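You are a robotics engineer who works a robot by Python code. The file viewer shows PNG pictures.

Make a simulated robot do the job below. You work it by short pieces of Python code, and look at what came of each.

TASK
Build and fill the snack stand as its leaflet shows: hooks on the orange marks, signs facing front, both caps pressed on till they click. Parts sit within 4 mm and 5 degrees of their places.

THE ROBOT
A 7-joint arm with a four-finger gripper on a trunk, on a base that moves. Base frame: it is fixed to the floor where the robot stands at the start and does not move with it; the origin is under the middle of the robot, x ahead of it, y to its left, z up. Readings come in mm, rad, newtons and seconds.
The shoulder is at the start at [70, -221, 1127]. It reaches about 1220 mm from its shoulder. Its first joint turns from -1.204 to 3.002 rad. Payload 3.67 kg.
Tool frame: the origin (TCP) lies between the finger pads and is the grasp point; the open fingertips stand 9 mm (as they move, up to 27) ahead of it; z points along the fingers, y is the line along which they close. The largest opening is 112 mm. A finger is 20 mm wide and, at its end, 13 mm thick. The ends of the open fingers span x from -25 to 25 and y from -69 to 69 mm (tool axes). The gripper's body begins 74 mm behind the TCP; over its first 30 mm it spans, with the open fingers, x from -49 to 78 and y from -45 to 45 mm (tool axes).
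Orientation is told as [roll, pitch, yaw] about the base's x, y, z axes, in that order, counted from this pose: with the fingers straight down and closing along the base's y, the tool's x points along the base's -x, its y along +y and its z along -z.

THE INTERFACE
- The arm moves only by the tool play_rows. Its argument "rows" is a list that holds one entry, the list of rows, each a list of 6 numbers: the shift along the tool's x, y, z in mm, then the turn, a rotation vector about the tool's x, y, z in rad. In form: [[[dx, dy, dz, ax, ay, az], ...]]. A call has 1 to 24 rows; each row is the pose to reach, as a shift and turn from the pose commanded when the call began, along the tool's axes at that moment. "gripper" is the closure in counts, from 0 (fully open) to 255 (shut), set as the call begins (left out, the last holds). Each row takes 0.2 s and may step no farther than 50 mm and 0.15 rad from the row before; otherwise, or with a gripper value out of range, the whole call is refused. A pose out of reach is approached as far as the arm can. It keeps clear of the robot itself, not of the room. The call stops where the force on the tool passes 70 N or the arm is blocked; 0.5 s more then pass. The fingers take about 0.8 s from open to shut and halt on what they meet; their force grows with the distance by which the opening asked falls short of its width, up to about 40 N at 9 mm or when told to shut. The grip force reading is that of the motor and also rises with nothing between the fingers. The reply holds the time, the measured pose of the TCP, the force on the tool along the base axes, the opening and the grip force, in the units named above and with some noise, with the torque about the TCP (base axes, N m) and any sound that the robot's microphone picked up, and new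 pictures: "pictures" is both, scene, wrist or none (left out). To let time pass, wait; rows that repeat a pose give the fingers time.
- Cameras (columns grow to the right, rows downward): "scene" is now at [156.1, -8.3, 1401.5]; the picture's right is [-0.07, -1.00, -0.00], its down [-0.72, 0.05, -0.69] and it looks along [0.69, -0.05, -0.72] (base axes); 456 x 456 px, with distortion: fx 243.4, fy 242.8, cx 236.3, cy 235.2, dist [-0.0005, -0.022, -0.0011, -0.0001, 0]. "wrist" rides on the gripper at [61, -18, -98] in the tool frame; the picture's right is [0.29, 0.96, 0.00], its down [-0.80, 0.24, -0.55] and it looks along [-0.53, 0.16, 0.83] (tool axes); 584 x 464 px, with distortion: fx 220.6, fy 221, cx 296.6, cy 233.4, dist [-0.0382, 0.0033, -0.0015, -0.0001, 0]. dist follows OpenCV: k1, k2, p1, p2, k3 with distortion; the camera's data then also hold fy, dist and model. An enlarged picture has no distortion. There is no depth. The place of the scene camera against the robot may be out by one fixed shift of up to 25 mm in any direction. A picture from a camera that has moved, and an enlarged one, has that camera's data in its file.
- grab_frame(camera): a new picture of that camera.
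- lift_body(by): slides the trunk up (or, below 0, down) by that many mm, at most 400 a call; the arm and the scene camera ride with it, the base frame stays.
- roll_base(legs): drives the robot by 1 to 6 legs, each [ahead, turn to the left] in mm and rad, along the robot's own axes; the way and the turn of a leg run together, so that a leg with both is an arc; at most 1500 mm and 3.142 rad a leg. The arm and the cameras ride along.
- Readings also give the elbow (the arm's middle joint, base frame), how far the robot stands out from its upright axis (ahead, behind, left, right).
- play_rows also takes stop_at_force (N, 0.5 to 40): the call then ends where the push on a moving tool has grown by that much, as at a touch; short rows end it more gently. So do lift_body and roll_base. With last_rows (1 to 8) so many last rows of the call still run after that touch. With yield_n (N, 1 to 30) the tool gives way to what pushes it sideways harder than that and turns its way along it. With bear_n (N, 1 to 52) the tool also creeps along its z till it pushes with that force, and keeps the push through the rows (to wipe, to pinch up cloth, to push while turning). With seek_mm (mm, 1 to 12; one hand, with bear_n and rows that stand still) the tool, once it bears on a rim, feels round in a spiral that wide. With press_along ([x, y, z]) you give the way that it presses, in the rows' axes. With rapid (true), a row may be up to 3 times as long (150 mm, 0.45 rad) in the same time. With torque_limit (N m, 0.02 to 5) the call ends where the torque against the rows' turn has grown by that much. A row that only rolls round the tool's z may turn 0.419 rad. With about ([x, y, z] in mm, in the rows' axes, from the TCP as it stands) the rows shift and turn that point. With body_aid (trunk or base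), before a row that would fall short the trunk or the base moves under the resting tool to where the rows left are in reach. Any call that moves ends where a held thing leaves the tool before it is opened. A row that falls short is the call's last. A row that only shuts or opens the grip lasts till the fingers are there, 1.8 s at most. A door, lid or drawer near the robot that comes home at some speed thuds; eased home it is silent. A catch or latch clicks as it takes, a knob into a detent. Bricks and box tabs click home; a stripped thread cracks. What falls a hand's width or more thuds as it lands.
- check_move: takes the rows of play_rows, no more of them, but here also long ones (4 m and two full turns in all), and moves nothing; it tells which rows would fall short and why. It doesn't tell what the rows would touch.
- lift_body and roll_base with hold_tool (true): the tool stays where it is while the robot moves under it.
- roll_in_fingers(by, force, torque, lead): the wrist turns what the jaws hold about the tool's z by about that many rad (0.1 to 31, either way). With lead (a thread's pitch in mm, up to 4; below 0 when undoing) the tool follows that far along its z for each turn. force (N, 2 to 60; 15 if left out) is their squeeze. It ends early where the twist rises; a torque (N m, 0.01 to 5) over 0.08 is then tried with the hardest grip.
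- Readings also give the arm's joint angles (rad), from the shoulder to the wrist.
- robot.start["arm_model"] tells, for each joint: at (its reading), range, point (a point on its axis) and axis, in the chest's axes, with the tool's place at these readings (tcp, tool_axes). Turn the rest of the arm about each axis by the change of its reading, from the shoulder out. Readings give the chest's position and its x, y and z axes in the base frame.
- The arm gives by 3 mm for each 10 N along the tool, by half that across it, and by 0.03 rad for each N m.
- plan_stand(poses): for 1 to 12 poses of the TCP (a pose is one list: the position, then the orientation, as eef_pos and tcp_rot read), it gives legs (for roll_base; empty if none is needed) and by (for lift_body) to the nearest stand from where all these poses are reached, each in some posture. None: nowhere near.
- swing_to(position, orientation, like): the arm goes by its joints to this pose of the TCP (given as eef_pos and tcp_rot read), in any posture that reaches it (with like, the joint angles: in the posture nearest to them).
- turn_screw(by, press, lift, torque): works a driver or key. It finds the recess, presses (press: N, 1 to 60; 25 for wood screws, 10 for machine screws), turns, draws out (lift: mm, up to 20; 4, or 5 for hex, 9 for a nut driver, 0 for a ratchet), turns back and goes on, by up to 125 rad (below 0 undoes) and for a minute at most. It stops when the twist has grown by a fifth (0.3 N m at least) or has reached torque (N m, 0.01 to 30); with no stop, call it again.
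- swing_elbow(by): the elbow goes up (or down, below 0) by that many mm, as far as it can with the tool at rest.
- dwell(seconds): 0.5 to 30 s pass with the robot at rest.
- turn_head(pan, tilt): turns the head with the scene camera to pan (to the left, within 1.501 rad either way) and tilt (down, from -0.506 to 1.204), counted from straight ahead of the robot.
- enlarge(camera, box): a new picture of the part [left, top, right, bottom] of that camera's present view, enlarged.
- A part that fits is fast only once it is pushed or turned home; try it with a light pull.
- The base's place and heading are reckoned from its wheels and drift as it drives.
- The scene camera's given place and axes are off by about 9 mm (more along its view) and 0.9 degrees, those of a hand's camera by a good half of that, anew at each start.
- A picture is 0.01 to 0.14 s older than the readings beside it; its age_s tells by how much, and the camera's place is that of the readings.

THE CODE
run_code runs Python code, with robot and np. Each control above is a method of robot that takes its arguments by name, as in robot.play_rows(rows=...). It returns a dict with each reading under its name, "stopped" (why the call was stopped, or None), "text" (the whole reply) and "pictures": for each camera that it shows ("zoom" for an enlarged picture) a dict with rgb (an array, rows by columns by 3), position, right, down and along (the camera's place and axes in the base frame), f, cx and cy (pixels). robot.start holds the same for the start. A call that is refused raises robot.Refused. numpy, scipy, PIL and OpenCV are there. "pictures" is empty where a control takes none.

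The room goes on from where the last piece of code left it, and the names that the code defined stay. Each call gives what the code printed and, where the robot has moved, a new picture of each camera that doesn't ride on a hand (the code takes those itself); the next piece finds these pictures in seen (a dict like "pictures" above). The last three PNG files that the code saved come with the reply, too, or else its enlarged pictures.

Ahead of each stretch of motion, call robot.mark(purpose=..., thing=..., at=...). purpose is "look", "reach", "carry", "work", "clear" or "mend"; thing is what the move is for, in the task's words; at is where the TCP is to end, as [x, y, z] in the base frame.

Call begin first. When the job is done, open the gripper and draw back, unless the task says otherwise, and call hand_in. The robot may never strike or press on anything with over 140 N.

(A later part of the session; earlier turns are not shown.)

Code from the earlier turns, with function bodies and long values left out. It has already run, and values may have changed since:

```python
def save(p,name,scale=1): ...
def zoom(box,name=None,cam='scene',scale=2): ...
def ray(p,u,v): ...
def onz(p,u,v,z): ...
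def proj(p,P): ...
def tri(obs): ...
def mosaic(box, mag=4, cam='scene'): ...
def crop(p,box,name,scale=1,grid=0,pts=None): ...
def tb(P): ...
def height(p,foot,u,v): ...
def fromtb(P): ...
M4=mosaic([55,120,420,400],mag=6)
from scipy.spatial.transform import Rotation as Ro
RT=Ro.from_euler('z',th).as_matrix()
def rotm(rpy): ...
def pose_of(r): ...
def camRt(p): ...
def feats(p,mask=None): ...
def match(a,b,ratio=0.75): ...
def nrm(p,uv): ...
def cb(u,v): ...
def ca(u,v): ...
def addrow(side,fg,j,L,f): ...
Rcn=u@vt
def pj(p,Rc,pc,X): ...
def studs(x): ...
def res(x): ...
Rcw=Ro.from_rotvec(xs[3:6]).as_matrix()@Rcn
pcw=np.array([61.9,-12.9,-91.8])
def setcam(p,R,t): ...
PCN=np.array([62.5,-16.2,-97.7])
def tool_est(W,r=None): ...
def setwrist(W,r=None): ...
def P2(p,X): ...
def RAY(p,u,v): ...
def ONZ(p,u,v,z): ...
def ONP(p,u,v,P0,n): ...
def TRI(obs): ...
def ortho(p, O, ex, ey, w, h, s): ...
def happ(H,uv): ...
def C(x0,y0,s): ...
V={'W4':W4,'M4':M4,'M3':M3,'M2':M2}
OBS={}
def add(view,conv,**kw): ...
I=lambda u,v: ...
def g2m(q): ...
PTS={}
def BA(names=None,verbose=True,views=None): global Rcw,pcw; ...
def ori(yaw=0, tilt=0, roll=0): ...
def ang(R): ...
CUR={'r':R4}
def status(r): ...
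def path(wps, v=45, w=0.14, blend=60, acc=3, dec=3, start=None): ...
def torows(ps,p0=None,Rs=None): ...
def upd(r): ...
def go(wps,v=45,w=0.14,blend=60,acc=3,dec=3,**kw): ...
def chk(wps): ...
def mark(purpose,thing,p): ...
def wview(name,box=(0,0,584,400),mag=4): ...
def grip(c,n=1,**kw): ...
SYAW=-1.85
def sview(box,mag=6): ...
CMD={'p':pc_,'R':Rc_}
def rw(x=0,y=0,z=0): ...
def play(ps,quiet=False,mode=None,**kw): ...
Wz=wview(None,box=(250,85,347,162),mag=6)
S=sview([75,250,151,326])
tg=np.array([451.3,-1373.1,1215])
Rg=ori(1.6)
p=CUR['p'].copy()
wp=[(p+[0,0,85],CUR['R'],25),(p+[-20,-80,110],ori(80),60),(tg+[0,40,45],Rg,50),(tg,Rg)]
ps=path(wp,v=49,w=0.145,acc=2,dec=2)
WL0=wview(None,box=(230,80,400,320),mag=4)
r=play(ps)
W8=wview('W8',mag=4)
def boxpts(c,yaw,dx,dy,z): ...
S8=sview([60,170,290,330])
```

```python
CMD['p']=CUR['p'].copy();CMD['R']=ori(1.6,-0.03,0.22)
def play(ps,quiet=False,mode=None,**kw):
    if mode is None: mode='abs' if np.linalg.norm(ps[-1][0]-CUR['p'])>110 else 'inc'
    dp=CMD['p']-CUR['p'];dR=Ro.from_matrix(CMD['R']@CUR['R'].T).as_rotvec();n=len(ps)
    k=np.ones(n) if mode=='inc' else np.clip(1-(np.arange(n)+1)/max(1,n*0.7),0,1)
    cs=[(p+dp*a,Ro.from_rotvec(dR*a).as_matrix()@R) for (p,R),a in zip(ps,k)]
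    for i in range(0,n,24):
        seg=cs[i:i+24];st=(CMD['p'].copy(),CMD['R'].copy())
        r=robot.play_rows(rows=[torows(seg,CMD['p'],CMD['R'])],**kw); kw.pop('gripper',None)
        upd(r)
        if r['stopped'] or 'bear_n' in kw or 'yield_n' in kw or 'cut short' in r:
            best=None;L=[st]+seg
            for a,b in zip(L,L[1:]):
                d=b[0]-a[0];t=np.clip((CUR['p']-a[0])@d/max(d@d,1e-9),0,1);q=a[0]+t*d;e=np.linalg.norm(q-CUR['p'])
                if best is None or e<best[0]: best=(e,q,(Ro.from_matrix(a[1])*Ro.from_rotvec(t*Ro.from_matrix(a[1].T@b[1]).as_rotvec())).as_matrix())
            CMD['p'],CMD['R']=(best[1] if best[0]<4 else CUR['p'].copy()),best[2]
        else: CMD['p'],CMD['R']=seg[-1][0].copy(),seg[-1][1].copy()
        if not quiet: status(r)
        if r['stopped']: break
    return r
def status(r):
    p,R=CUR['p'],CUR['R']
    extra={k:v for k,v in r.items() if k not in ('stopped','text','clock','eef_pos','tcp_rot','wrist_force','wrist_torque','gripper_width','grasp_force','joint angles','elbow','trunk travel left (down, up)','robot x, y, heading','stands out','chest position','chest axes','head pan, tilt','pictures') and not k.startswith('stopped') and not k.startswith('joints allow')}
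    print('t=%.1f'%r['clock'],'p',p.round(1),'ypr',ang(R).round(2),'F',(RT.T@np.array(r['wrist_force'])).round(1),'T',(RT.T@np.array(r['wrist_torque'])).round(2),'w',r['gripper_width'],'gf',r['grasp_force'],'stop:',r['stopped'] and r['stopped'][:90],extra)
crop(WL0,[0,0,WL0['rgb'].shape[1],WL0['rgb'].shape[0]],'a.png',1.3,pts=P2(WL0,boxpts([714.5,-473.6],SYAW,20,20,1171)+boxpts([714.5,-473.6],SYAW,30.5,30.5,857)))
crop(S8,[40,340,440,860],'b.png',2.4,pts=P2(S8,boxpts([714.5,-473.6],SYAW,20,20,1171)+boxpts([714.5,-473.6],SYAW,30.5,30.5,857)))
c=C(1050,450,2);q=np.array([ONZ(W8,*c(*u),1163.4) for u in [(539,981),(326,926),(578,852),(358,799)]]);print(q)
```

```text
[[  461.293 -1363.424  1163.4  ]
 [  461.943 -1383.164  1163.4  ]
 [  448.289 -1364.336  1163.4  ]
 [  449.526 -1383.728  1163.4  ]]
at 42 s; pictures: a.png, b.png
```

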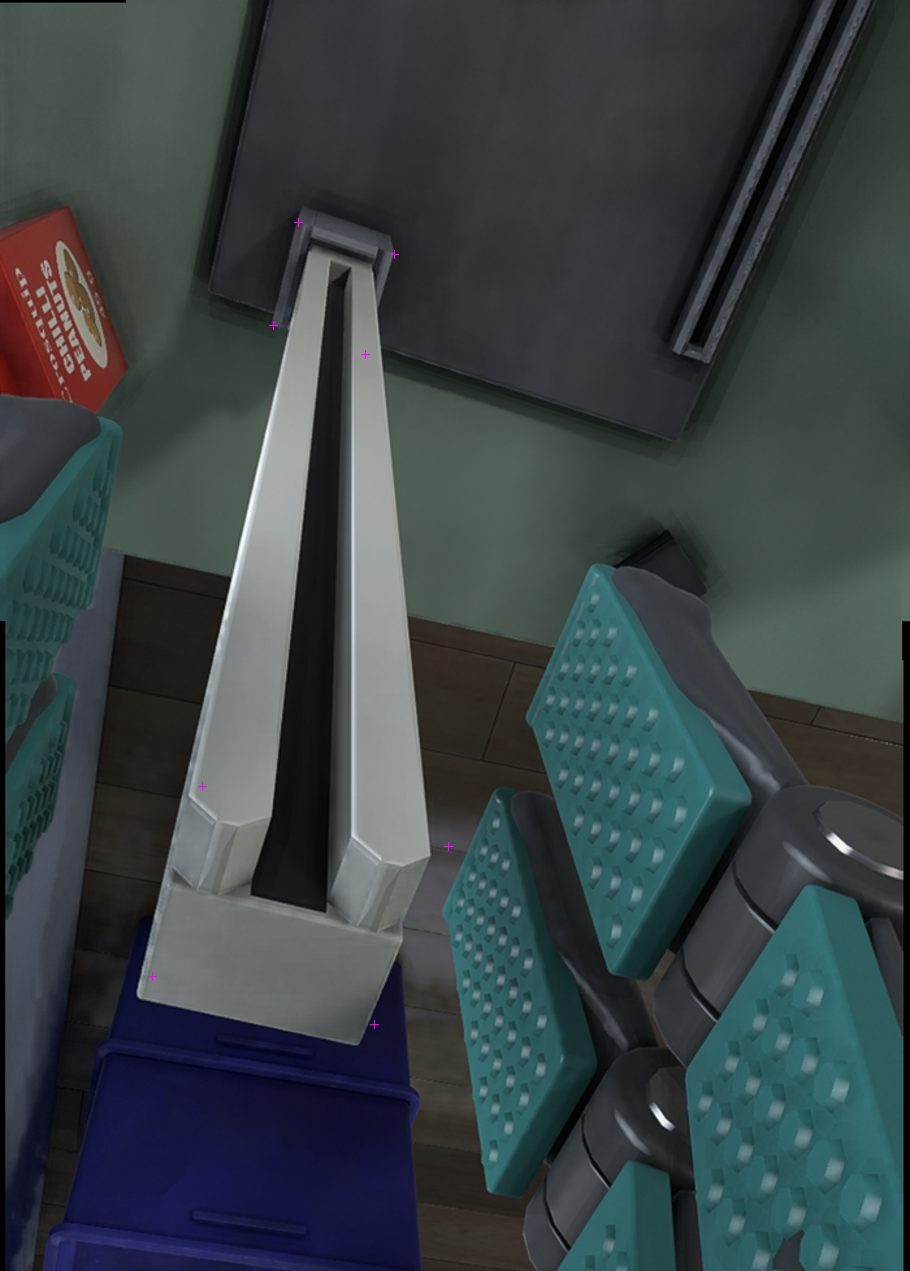

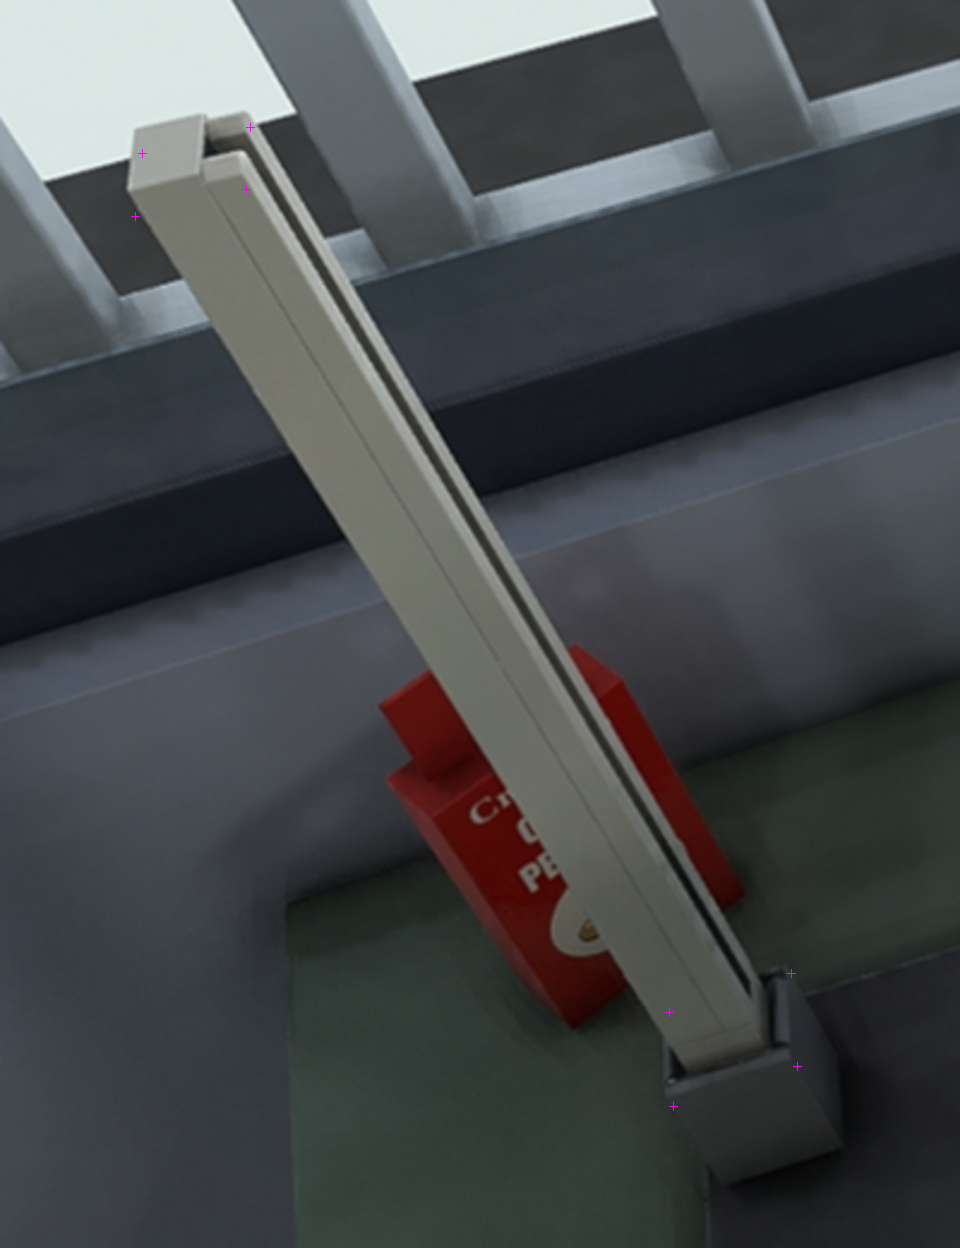

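```python
SDR=M4['R']@M4['R0'].T;SDT=M4['t']-M4['t0']
tg=np.array([451.7,-1373.5,1145.5]);Rg=ori(1.9)
mark('reach','post',tg)
r=go([(tg+[0,0,40],Rg,20),(tg,Rg)],v=30)
r=grip(255)
p0=CUR['p'].copy();Rg0=CUR['R'].copy()
sR=np.array([704.1,-802.3])
hover=np.array([sR[0],sR[1],858+342+20])
Rt=ori(SYAW-90)
wp=[(p0+[0,0,70],Rg0,15),(p0+[15,15,185],ori(-5),70),(np.array([640,-1050,1335]),ori(-60),200),(hover+[0,0,105],Rt,60),(hover,Rt)]
chk(wp);print(len(path(wp,v=49)))
```

```text
t=43.6 p [  451.7 -1371.9  1146.5] ypr [1.78 0.22 0.07] F [-0.9 -0.8  0.5] T [-0.01 -0.01  0.  ] w 51.0 gf 0.0 stop: None {}
t=44.7 p [  451.9 -1372.3  1145.9] ypr [ 1.67  0.05 -0.04] F [-0.1 -0.6 -0.6] T [-0.01  0.06  0.  ] w 20.0 gf 39.6 stop: None {'mean force': [-0.06, -0.1, 0.01]}
every row is in reach
20
at 45 s; pictures: scene
```

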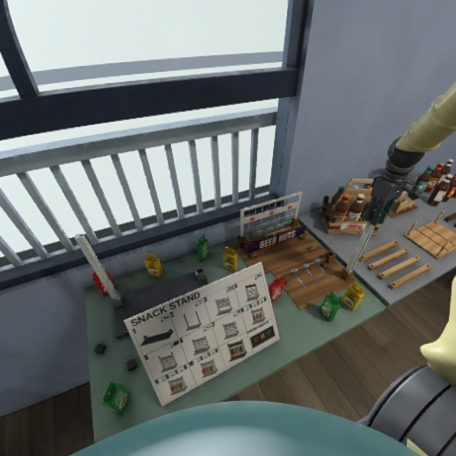

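```python
mark('carry','post',hover)
r=go(wp,v=47,w=0.145)
W9=wview('W9',mag=4)
crop(W9,[0,0,W9['rgb'].shape[1],W9['rgb'].shape[0]],'a.png',0.75,pts=P2(W9,list(PTS.values())))
Wz=wview(None,box=(250,85,347,162),mag=6);crop(Wz,[130,60,450,400],'b.png',4)
S=sview([160,225,236,301]);crop(S,[130,160,330,390],'c.png',5)
print(CMD['p'],ang(CMD['R']))
```

```text
t=49.5 p [ 702.5 -799.5 1221.7] ypr [-92.17   0.3   -0.14] F [ 0.3  0.5 -1.5] T [0.01 0.01 0.01] w 20.0 gf 39.2 stop: None {}
[ 704.1 -802.3 1220. ] [-91.85  -0.     0.  ]
at 49 s; pictures: scene, a.png, b.png, c.png
```

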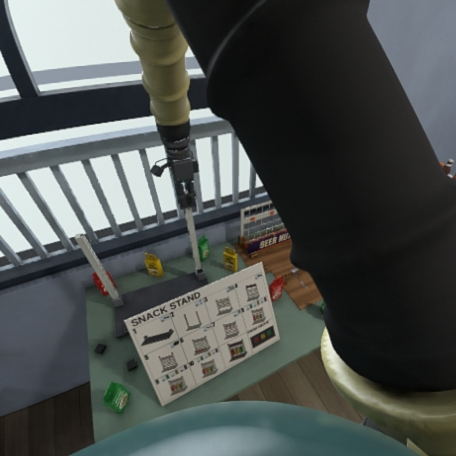

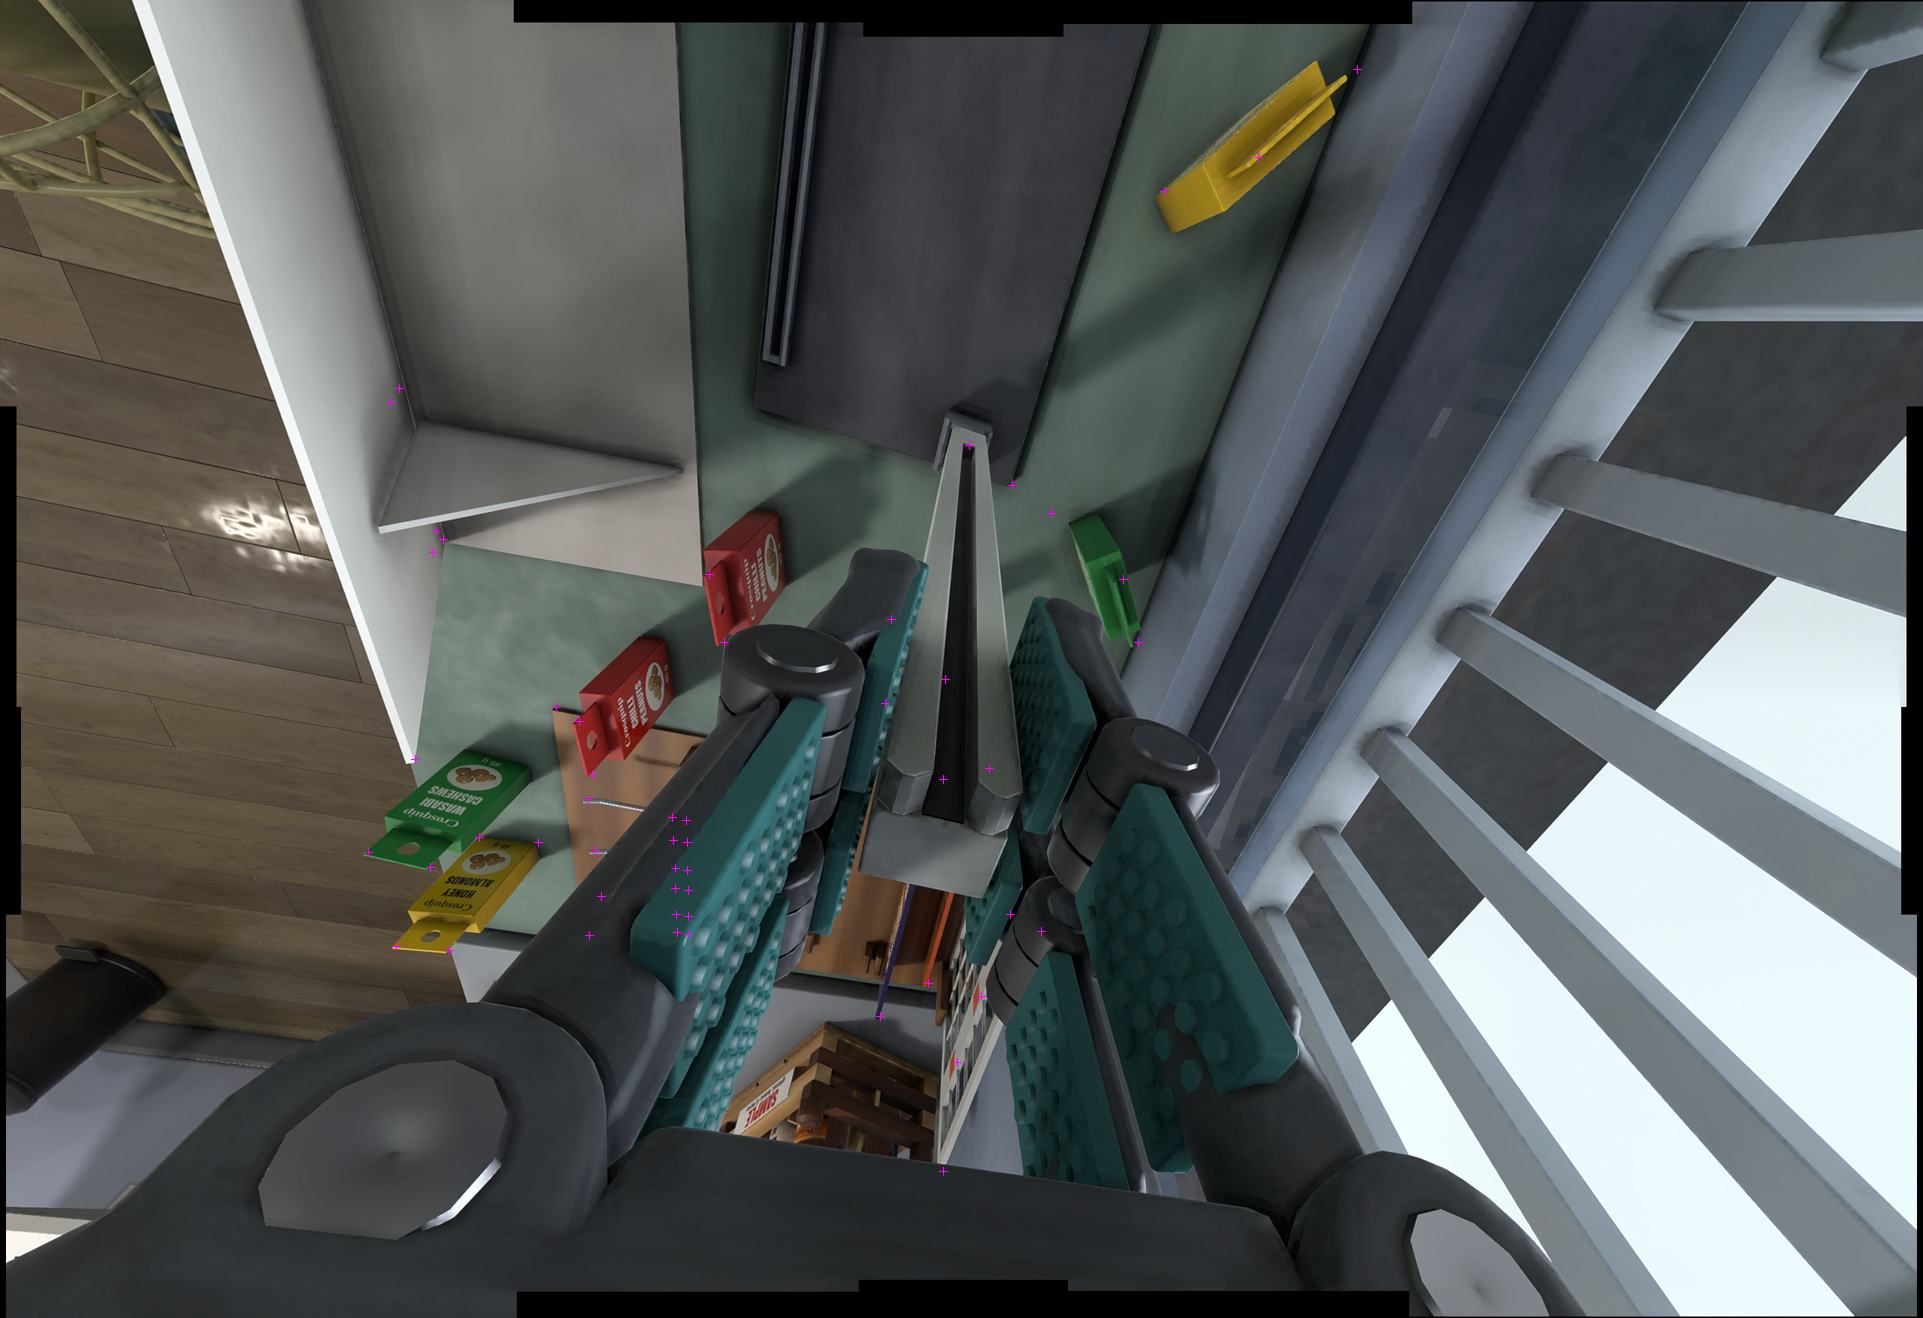

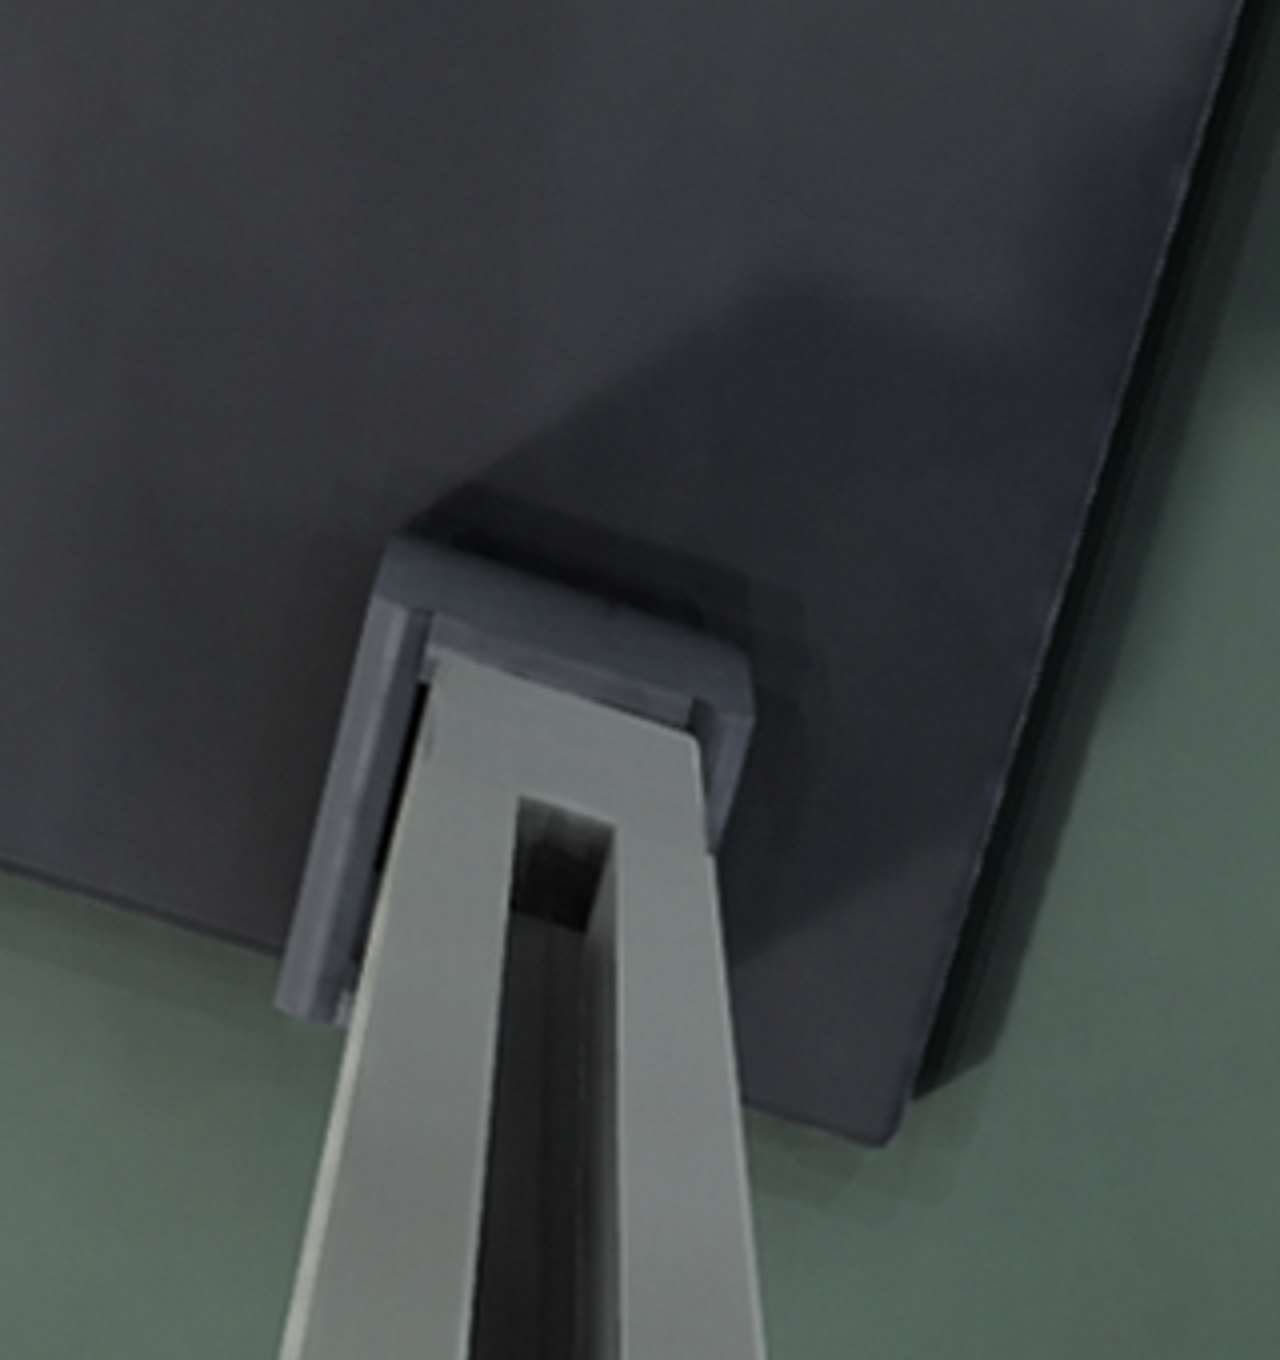

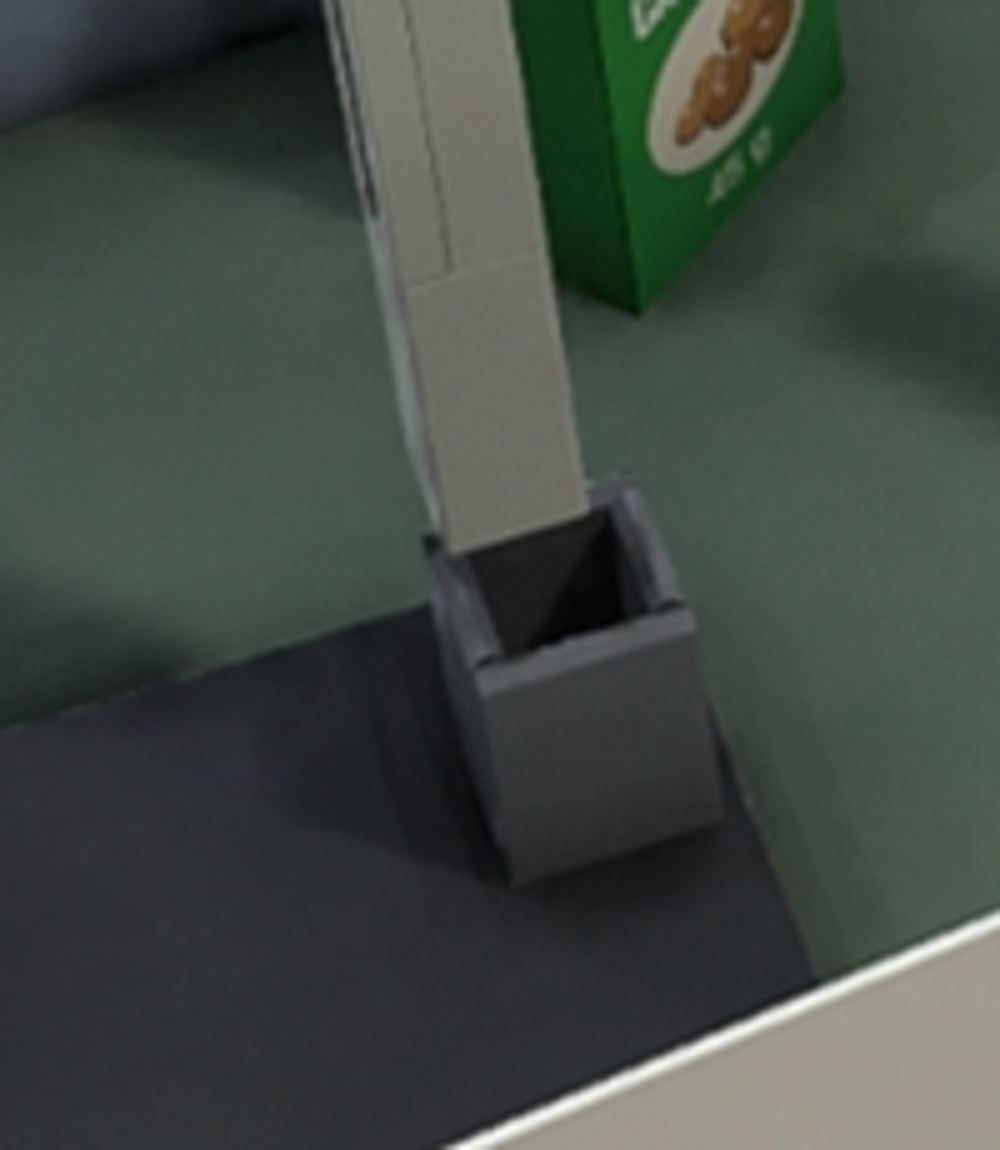

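```python
c=C(130,60,4);d=C(130,160,5)
print('sock outer',TRI([(Wz,*c(372,596)),(S,*d(480,692))]),TRI([(Wz,*c(275,1004)),(S,*d(696,627))]))
print('foot',TRI([(Wz,*c(441,657)),(S,*d(451,555))]))
print([ONZ(Wz,*c(*u),857).round(1) for u in [(372,596),(756,716),(275,1004)]])
print([ONZ(Wz,*c(*u),CUR['p'][2]-342).round(1) for u in [(441,657),(697,739)]])
crop(W9,[450,500,1150,1300],'a.png',2)
crop(W9,[1300,50,1850,900],'b.png',2)
```

```text
sock outer (array([ 685.977, -788.595,  860.817]), [1.97, 1.97]) (array([ 684.873, -818.841,  860.416]), [1.78, 1.78])
foot (array([ 692.033, -788.821,  883.067]), [1.75, 1.75])
[array([ 685.9, -791. ,  857. ]), array([ 716.6, -791.7,  857. ]), array([ 684.8, -821.3,  857. ])]
[array([ 692. , -791. ,  879.7]), array([ 711.6, -791.6,  879.7])]
at 49 s; pictures: a.png, b.png
```

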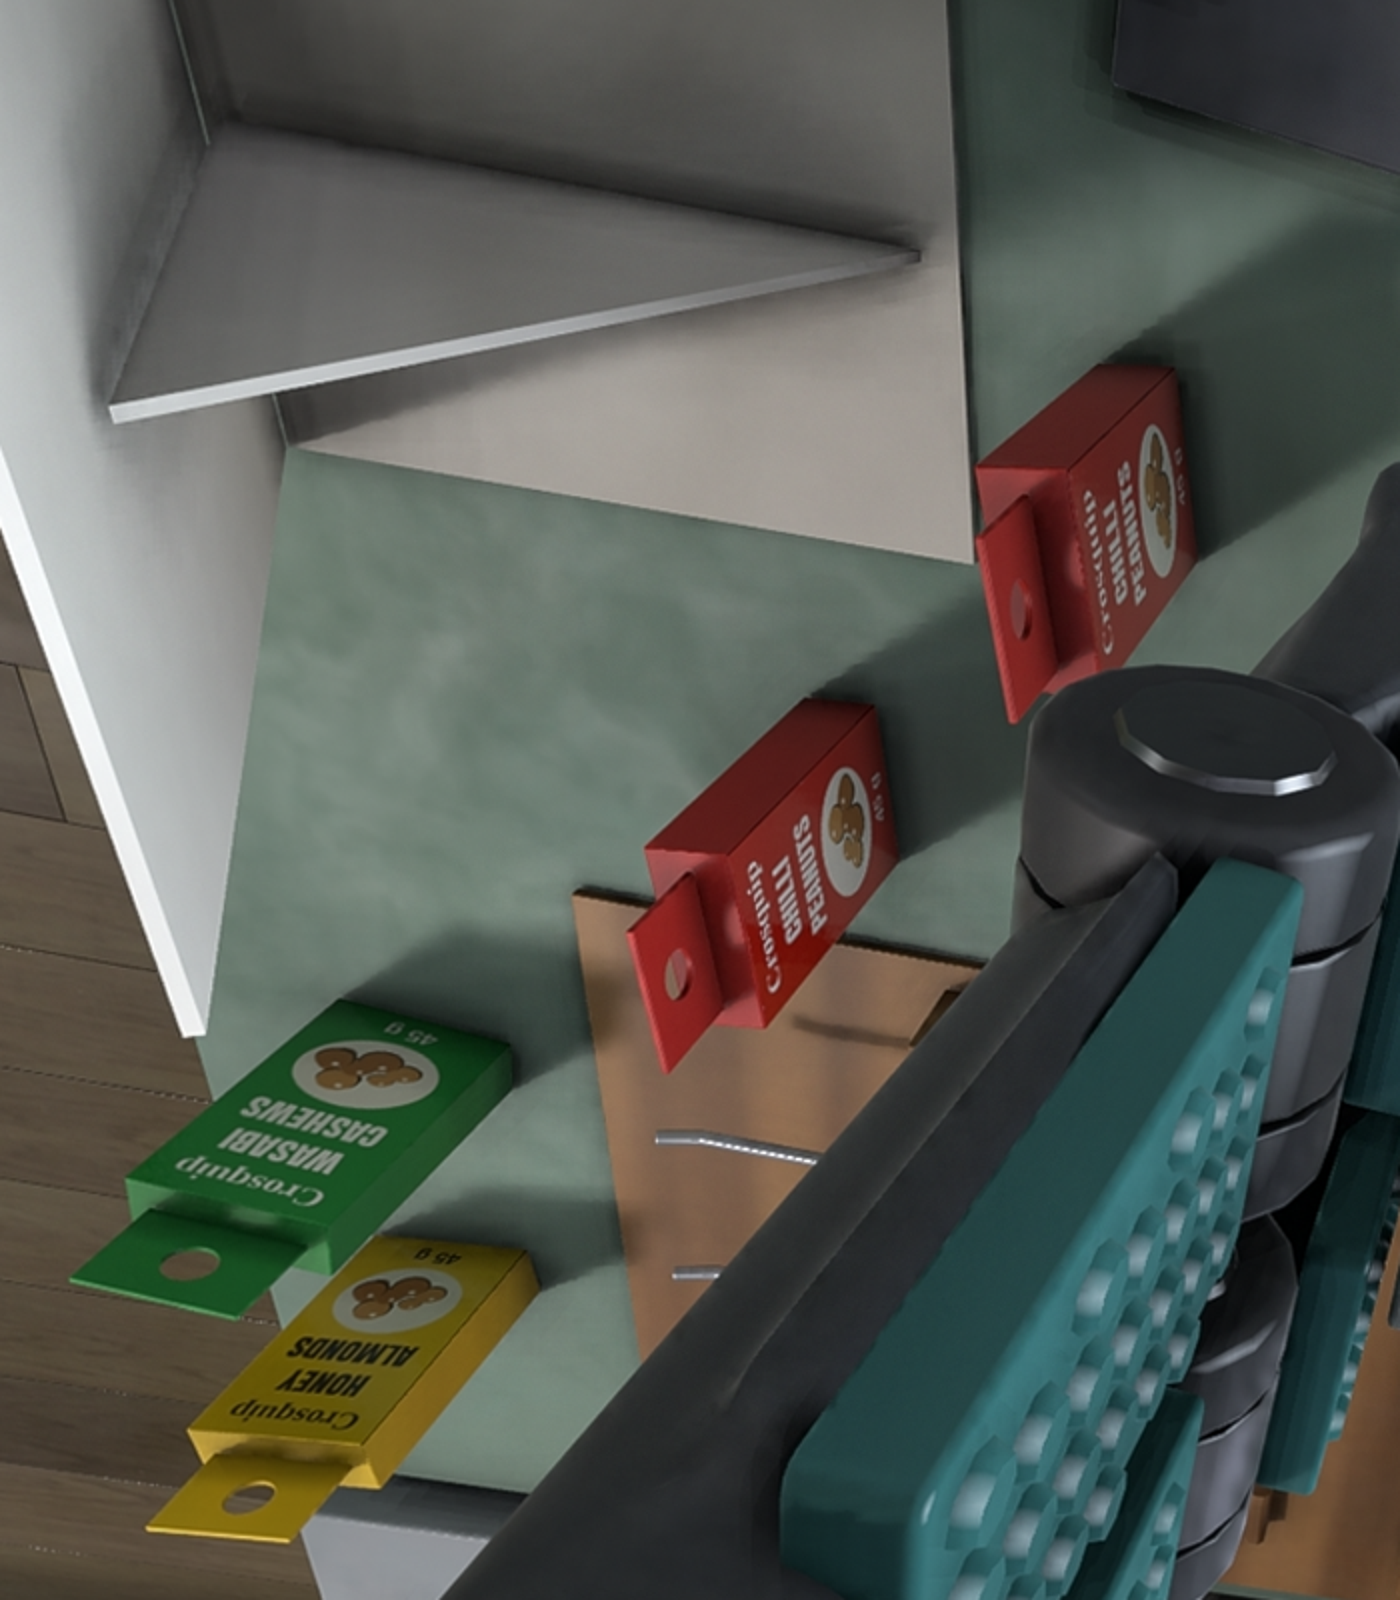

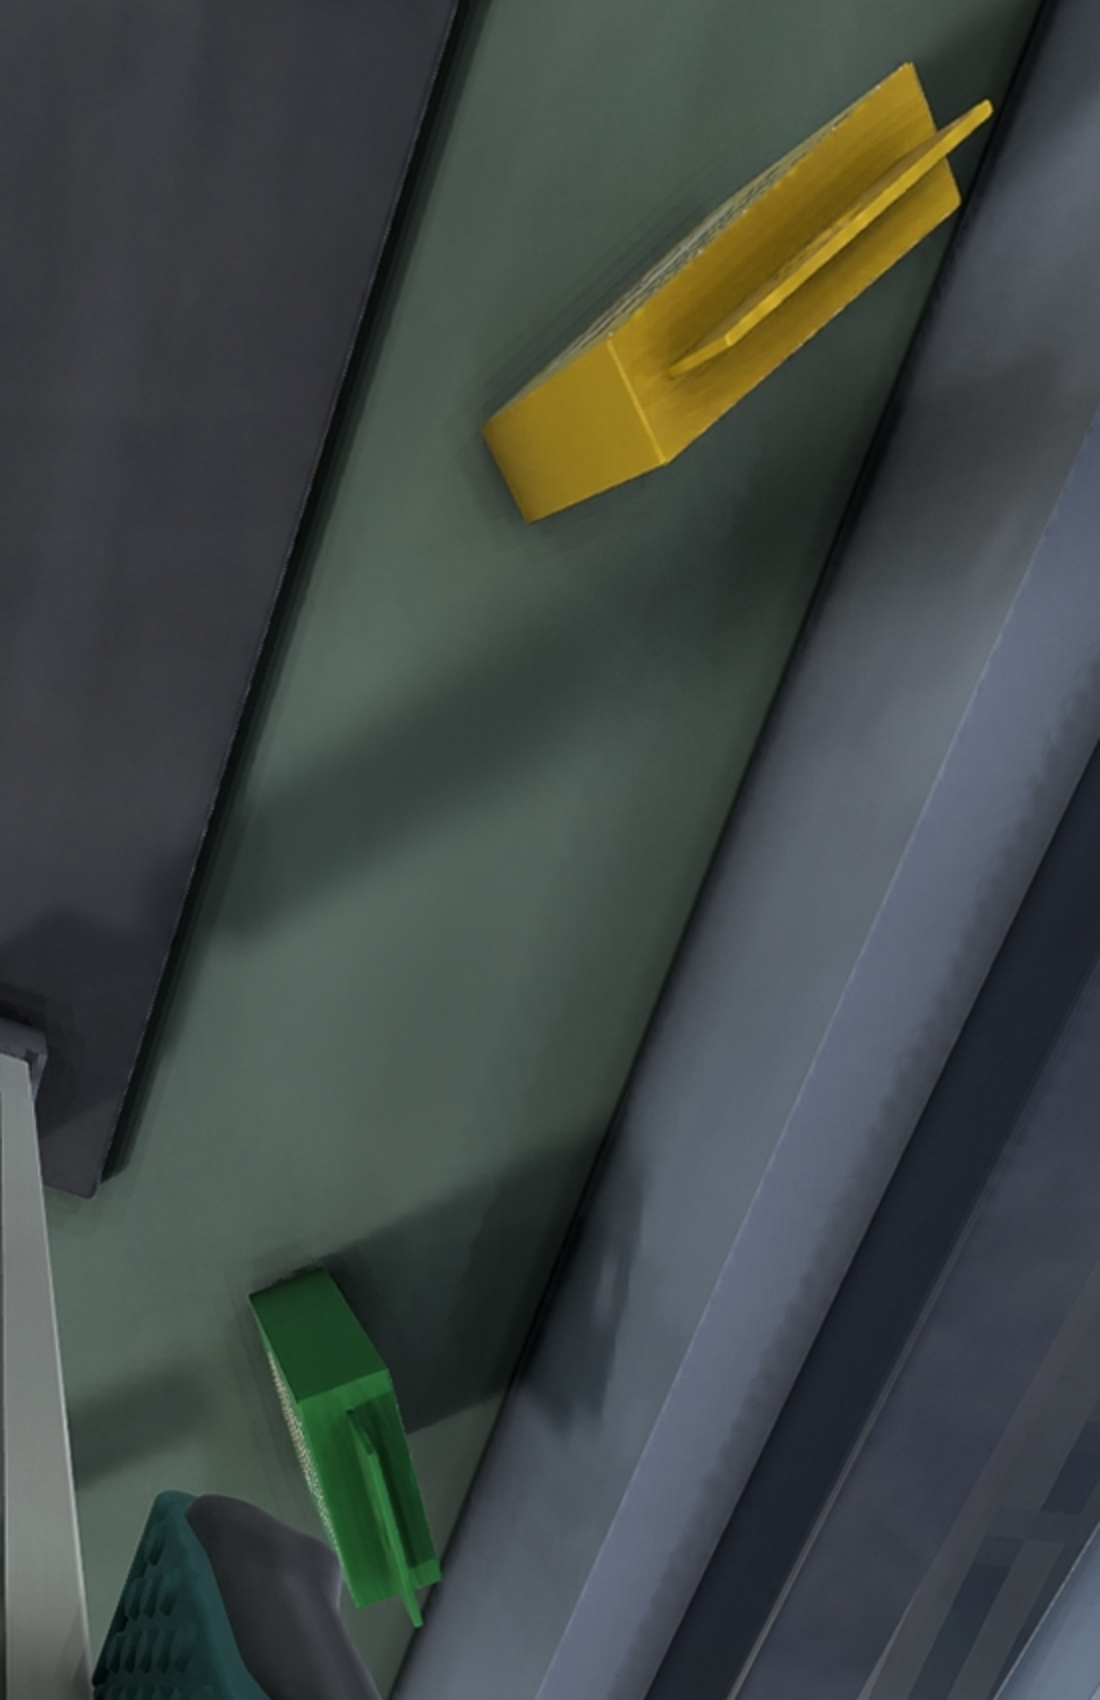

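```python
add('W9',C(450,500,2),leafTR=(186,1037),bdFL=(573,895),r3L=(980,537),r3R=(1013,722),r2L=(629,931),r2R=(668,1072),g3f=(71,1281),g3r=(237,1316),y3f=(147,1530),y3r=(289,1540),y3br=(526,1252),hkL=(657,1138),hkM=(674,1273))
add('W9',C(1300,50,2),y1L=(990,102),y1R=(727,342),y1b=(483,431),baseBR=(94,1198),g1L=(371,1452),g1R=(419,1626),g1b=(250,1296))
add('W8',C(1050,450,2),pf1=(539,981),pf2=(326,926),pf3=(578,852),pf4=(358,799),bdFR=(409,55),hkR=(846,442),hRa=(694,752),hRb=(786,778),hRc=(771,817),hRd=(680,792))
for n,k in (('r1L','M2'),('r1b','M2'),('sockR','M2'),('sockL','M2'),('leafBL','W7'),('r1L','M3')): OBS[n].pop(k)
BA()
print({n:PTS[n].round(1) for n in ('sockL','sockR','baseFL','baseBL','baseBR','leafTL','leafTR','r1b','y1b','g1b','pf1','pf2')})
print(r['eef_pos'],r['tcp_rot'],r['robot x, y, heading'],r['chest position'],r['chest axes'])
Rc,pc=camRt(W9);p_,R_=pose_of(r);print(R_.T@(pc-p_),np.degrees(Ro.from_matrix(R_.T@Rc@Rcn.T).as_rotvec()))
```

```text
mount [-0.086  1.428 -1.15   1.543  1.804  1.056]
W4 [-0.1 -0.4 -0.3 -0.5 -0.3 -0.6] rms 0.85 []
M4 [-10.3  -2.5 -15.2   1.   -1.9   6.3] rms 1.04 []
M3 [ -8.1  -2.4 -15.6   2.   -0.8   4.6] rms 1.33 [('r2L', np.float64(2.9)), ('y2b', np.float64(2.9))]
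M2 [-42.6  10.8 -12.    0.8   1.1  25.3] rms 1.22 []
W5 [ 0.1 -0.   0.1 -0.8  0.3  0.1] rms 0.84 []
W7 [-0.2 -0.2  0.1 -0.1  0.2 -0.3] rms 1.56 [('sockL', np.float64(3.0))]
W8 [-0.1  0.1  0.   0.1  0.2 -0.1] rms 0.62 []
W9 [ 0.3  0.6  0.1  0.5  0.1 -0. ] rms 0.81 []
{'sockL': array([ 713.4, -476.2,  859.7]), 'sockR': array([ 702.1, -803.7,  858.1]), 'baseFL': array([ 575.2, -449.8,  813. ]), 'baseBL': array([ 753.2, -455.5,  811.9]), 'baseBR': array([ 740.8, -824.6,  814.8]), 'leafTL': array([ 456.1, -542.1, 1066.3]), 'leafTR': array([ 485.9, -961.1, 1065.3]), 'r1b': array([ 779.3, -421. ,  801.7]), 'y1b': array([ 782.2, -650.9,  800.6]), 'g1b': array([ 791.8, -840.6,  802.3]), 'pf1': array([  459.8, -1362.4,  1164.8]), 'pf2': array([  460.3, -1382. ,  1165. ])}
[1062.4, -82.3, 1221.4] [-0.002, -0.004, -0.837] [378.1, -506.8, 0.763] [379.9, -510.3, 1386.9] [[0.7235, 0.6903, -0.0003], [-0.6903, 0.7235, 0.0003], [0.0004, 0.0, 1.0]]
[ 63.044 -19.475 -98.214] [ 0.049 -0.135  0.016]
at 49 s; pictures: none, as the robot has not moved
```

```python
A=[];b=[];rec={}
for k,W in V.items():
    if 'tp' not in W: continue
    Rc,pc=camRt(W);R=Rc@Rcn.T;p2=2*W['tp']-(pc-R@PCN);rec[k]=p2
    A.append(np.c_[W['tR'],np.eye(3)]);b.append(pc-p2);print(k,ang(W['tR']).round(1),(pc-p2-W['tR']@[61,-18,-98]).round(1))
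A=np.vstack(A+[np.c_[np.eye(3)*2,np.zeros((3,3))]]);b=np.r_[np.concatenate(b),np.array([61,-18,-98])*2]
x=np.linalg.lstsq(A,b,rcond=None)[0];print(x,(A@x-b).round(1))
PCN=x[:3];WOFF=x[3:]
def tool_est(W,r=None):
    Rc,pc=camRt(W); R=Rc@Rcn.T; p=pc-R@PCN-WOFF
    if r is not None:
        p2,R2=pose_of(r); p=(p+p2)/2; R=Ro.from_matrix([R,R2]).mean().as_matrix()
    return p,R
for k,p2 in rec.items(): V[k]['tp']=(tool_est(V[k])[0]+p2)/2
BA()
print({n:PTS[n].round(1) for n in ('sockL','sockR','baseFL','baseBL','baseBR','leafTL','leafTR','r1b','y1b','g1b','pf1','pf2')})
SDR=M4['R']@M4['R0'].T;SDT=M4['t']-M4['t0']
old=CUR['p'].copy();upd(r);print(old,CUR['p'])
Wz['tp'],Wz['tR']=CUR['p'].copy(),CUR['R'].copy();setcam(Wz,Wz['tR']@Rcw,Wz['tp']+Wz['tR']@pcw)
R_,t_=camRt(S);setcam(S,SDR@R_,t_+SDT)
print('sock outer',TRI([(Wz,*c(372,596)),(S,*d(480,692))]),TRI([(Wz,*c(275,1004)),(S,*d(696,627))]))
print('foot',TRI([(Wz,*c(441,657)),(S,*d(451,555))]))
print([ONZ(Wz,*c(*u),858).round(1) for u in [(372,596),(756,716),(275,1004)]])
print([ONZ(Wz,*c(*u),CUR['p'][2]-342).round(1) for u in [(441,657),(697,739)]])
```

```text
W4 [-0.5  0.   0.1] [-1.2  1.5  0.1]
W5 [ 1.4  0.3 -0. ] [-1.9  0.2  1.2]
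W7 [88.5  0.1 -0.2] [-0.3  1.  -0.2]
W8 [ 1.8 -0.1  0.3] [-0.6  1.3  0.6]
W9 [-92.2   0.3  -0.1] [-1.5  2.   0.3]
[ 61.201 -18.242 -98.001  -0.971   1.332   0.373] [ 0.  -0.4  0.3  0.7  0.9 -0.8 -0.4  0.2  0.6 -0.6 -0.2 -0.2  0.2 -0.4  0.1  0.4 -0.5 -0. ]
mount [-0.439  0.68  -0.728  1.756  1.487  1.353]
W4 [-0.1 -0.4 -0.3 -0.3 -0.3 -0.6] rms 0.85 []
M4 [ -9.8  -2.8 -16.1   0.7  -2.1   6. ] rms 1.05 [('pf3', np.float64(2.5))]
M3 [ -7.6  -2.7 -16.5   1.8  -1.    4.4] rms 1.33 [('r2L', np.float64(3.0)), ('y2b', np.float64(2.9))]
M2 [-42.   10.3 -13.    0.7   1.   25.1] rms 1.21 []
W5 [ 0.1 -0.   0.1 -0.8  0.4  0.1] rms 0.85 []
W7 [-0.2 -0.1  0.1 -0.1  0.  -0.4] rms 1.56 [('sockL', np.float64(2.9))]
W8 [-0.   0.1  0.   0.1  0.2 -0.1] rms 0.62 []
W9 [ 0.2  0.5 -0.   0.6  0.1 -0. ] rms 0.79 []
{'sockL': array([ 713.9, -476.9,  859. ]), 'sockR': array([ 702.5, -804.3,  857.5]), 'baseFL': array([ 575.7, -450.5,  812.3]), 'baseBL': array([ 753.7, -456.2,  811.1]), 'baseBR': array([ 741.2, -825.2,  814.1]), 'leafTL': array([ 456.6, -542.7, 1065.6]), 'leafTR': array([ 486.4, -961.6, 1064.5]), 'r1b': array([ 779.9, -421.7,  801. ]), 'y1b': array([ 782.7, -651.6,  799.9]), 'g1b': array([ 792.2, -841.3,  801.7]), 'pf1': array([  460. , -1362.8,  1164.2]), 'pf2': array([  460.6, -1382.5,  1164.3])}
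[ 702.527 -799.504 1221.727] [ 704.057 -799.561 1221.382]
sock outer (array([ 687.624, -789.348,  858.005]), [0.69, 0.69]) (array([ 686.531, -819.736,  857.445]), [0.57, 0.57])
foot (array([ 693.733, -789.593,  880.241]), [0.49, 0.49])
[array([ 687.6, -790. ,  858. ]), array([ 718.3, -790.7,  858. ]), array([ 686.5, -820.2,  858. ])]
[array([ 693.7, -790.2,  879.4]), array([ 713.3, -790.8,  879.4])]
at 49 s; pictures: none, as the robot has not moved
```

```python
SYAW=-2.0
CMD['p']=CMD['p']+[0.8,-1.2,0]
p=CUR['p']+[-0.8,-4.9,0];Rg=rw(0.05,-0.05,0.15)@CUR['R']
mark('carry','post',[p[0],p[1],1153])
r=go([(p-[0,0,12],Rg,3),(p-[0,0,78],Rg)],v=7,acc=1,dec=0,stop_at_force=8)
Wz=wview(None,box=(250,85,347,162),mag=6);crop(Wz,[100,50,500,450],'b.png',2.5)
S=sview([160,225,236,301]);crop(S,[130,160,330,390],'c.png',4)
```

```text
t=53.1 p [ 703.  -807.  1155.8] ypr [-91.63   0.25  -0.04] F [ 0.4 -0.4 -2.1] T [-0.01 -0.04  0.  ] w 20.0 gf 40.0 stop: stopped in row 12: the force on the tool changed by as much as was asked; the commanded po {}
at 53 s; pictures: scene, b.png, c.png
```

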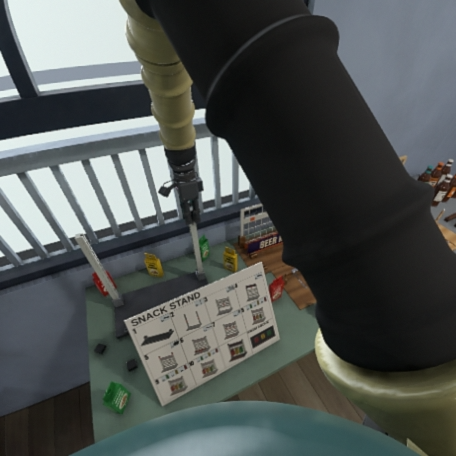

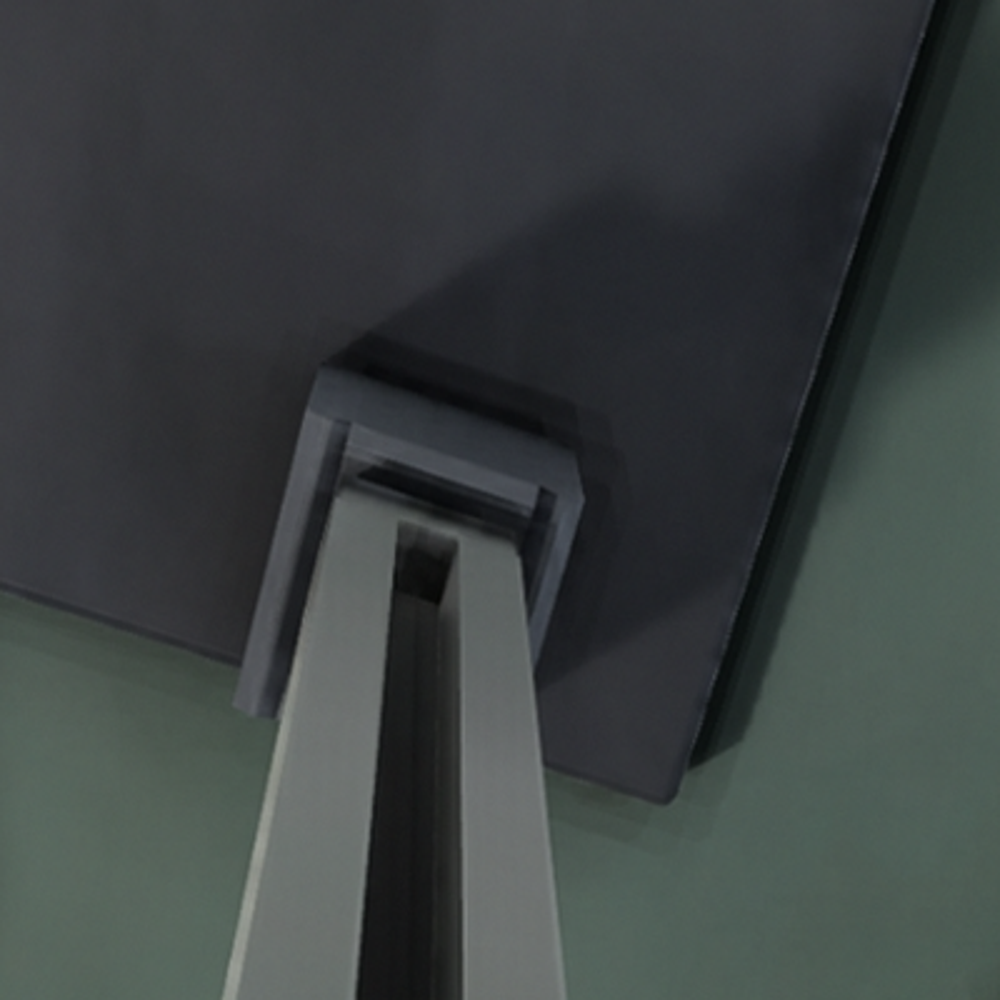

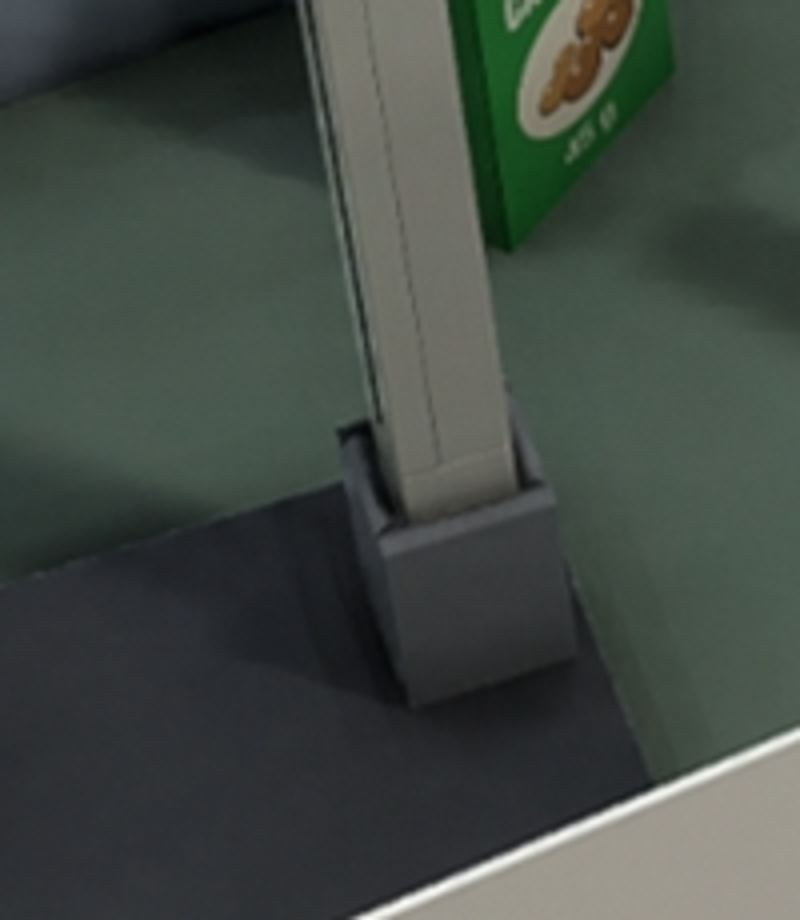

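```python
mark('clear','post',CUR['p']+[0,0,70])
r=grip(160)
WR0=wview(None,box=(230,80,400,320),mag=4)
crop(WR0,[0,0,WR0['rgb'].shape[1],WR0['rgb'].shape[0]],'a.png',1.3,pts=P2(WR0,boxpts([702.4,-805.5],SYAW,20,20,1172)+boxpts([702.4,-805.5],SYAW,30.5,30.5,858)))
S=sview([60,170,220,320]);crop(S,[0,0,S['rgb'].shape[1],S['rgb'].shape[0]],'b.png',1.7,pts=P2(S,boxpts([702.4,-805.5],SYAW,20,20,1172)+boxpts([713.9,-476.5],SYAW,20,20,1172)+boxpts([713.9,-476.5],SYAW,30.5,30.5,858)+boxpts([702.4,-805.5],SYAW,30.5,30.5,858)))
print({n:PTS[n].round(1) for n in ('panTL','panTR','mkL','mkM','mkR','hdTL','hdTR','stTL','stTR')})
```

```text
t=53.6 p [ 702.3 -805.6 1154.4] ypr [-91.58   0.27  -0.06] F [ 0.4 -0.6 -0.2] T [-0.01  0.02  0.02] w 41.5 gf 0.0 stop: None {'mean force': [0.28, -0.3, -0.45]}
{'panTL': array([  811.2, -1041.6,  1023.4]), 'panTR': array([  819.8, -1363.9,  1023. ]), 'mkL': array([  810.8, -1101.1,   954. ]), 'mkM': array([  813.5, -1202.9,   954.1]), 'mkR': array([  816.8, -1305.2,   953. ]), 'hdTL': array([  741.9, -1046.4,   872.9]), 'hdTR': array([  744.9, -1368.2,   872.4]), 'stTL': array([  782. , -1049.2,   837.9]), 'stTR': array([  790.8, -1349.6,   835.3])}
at 54 s; pictures: scene, a.png, b.png
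```

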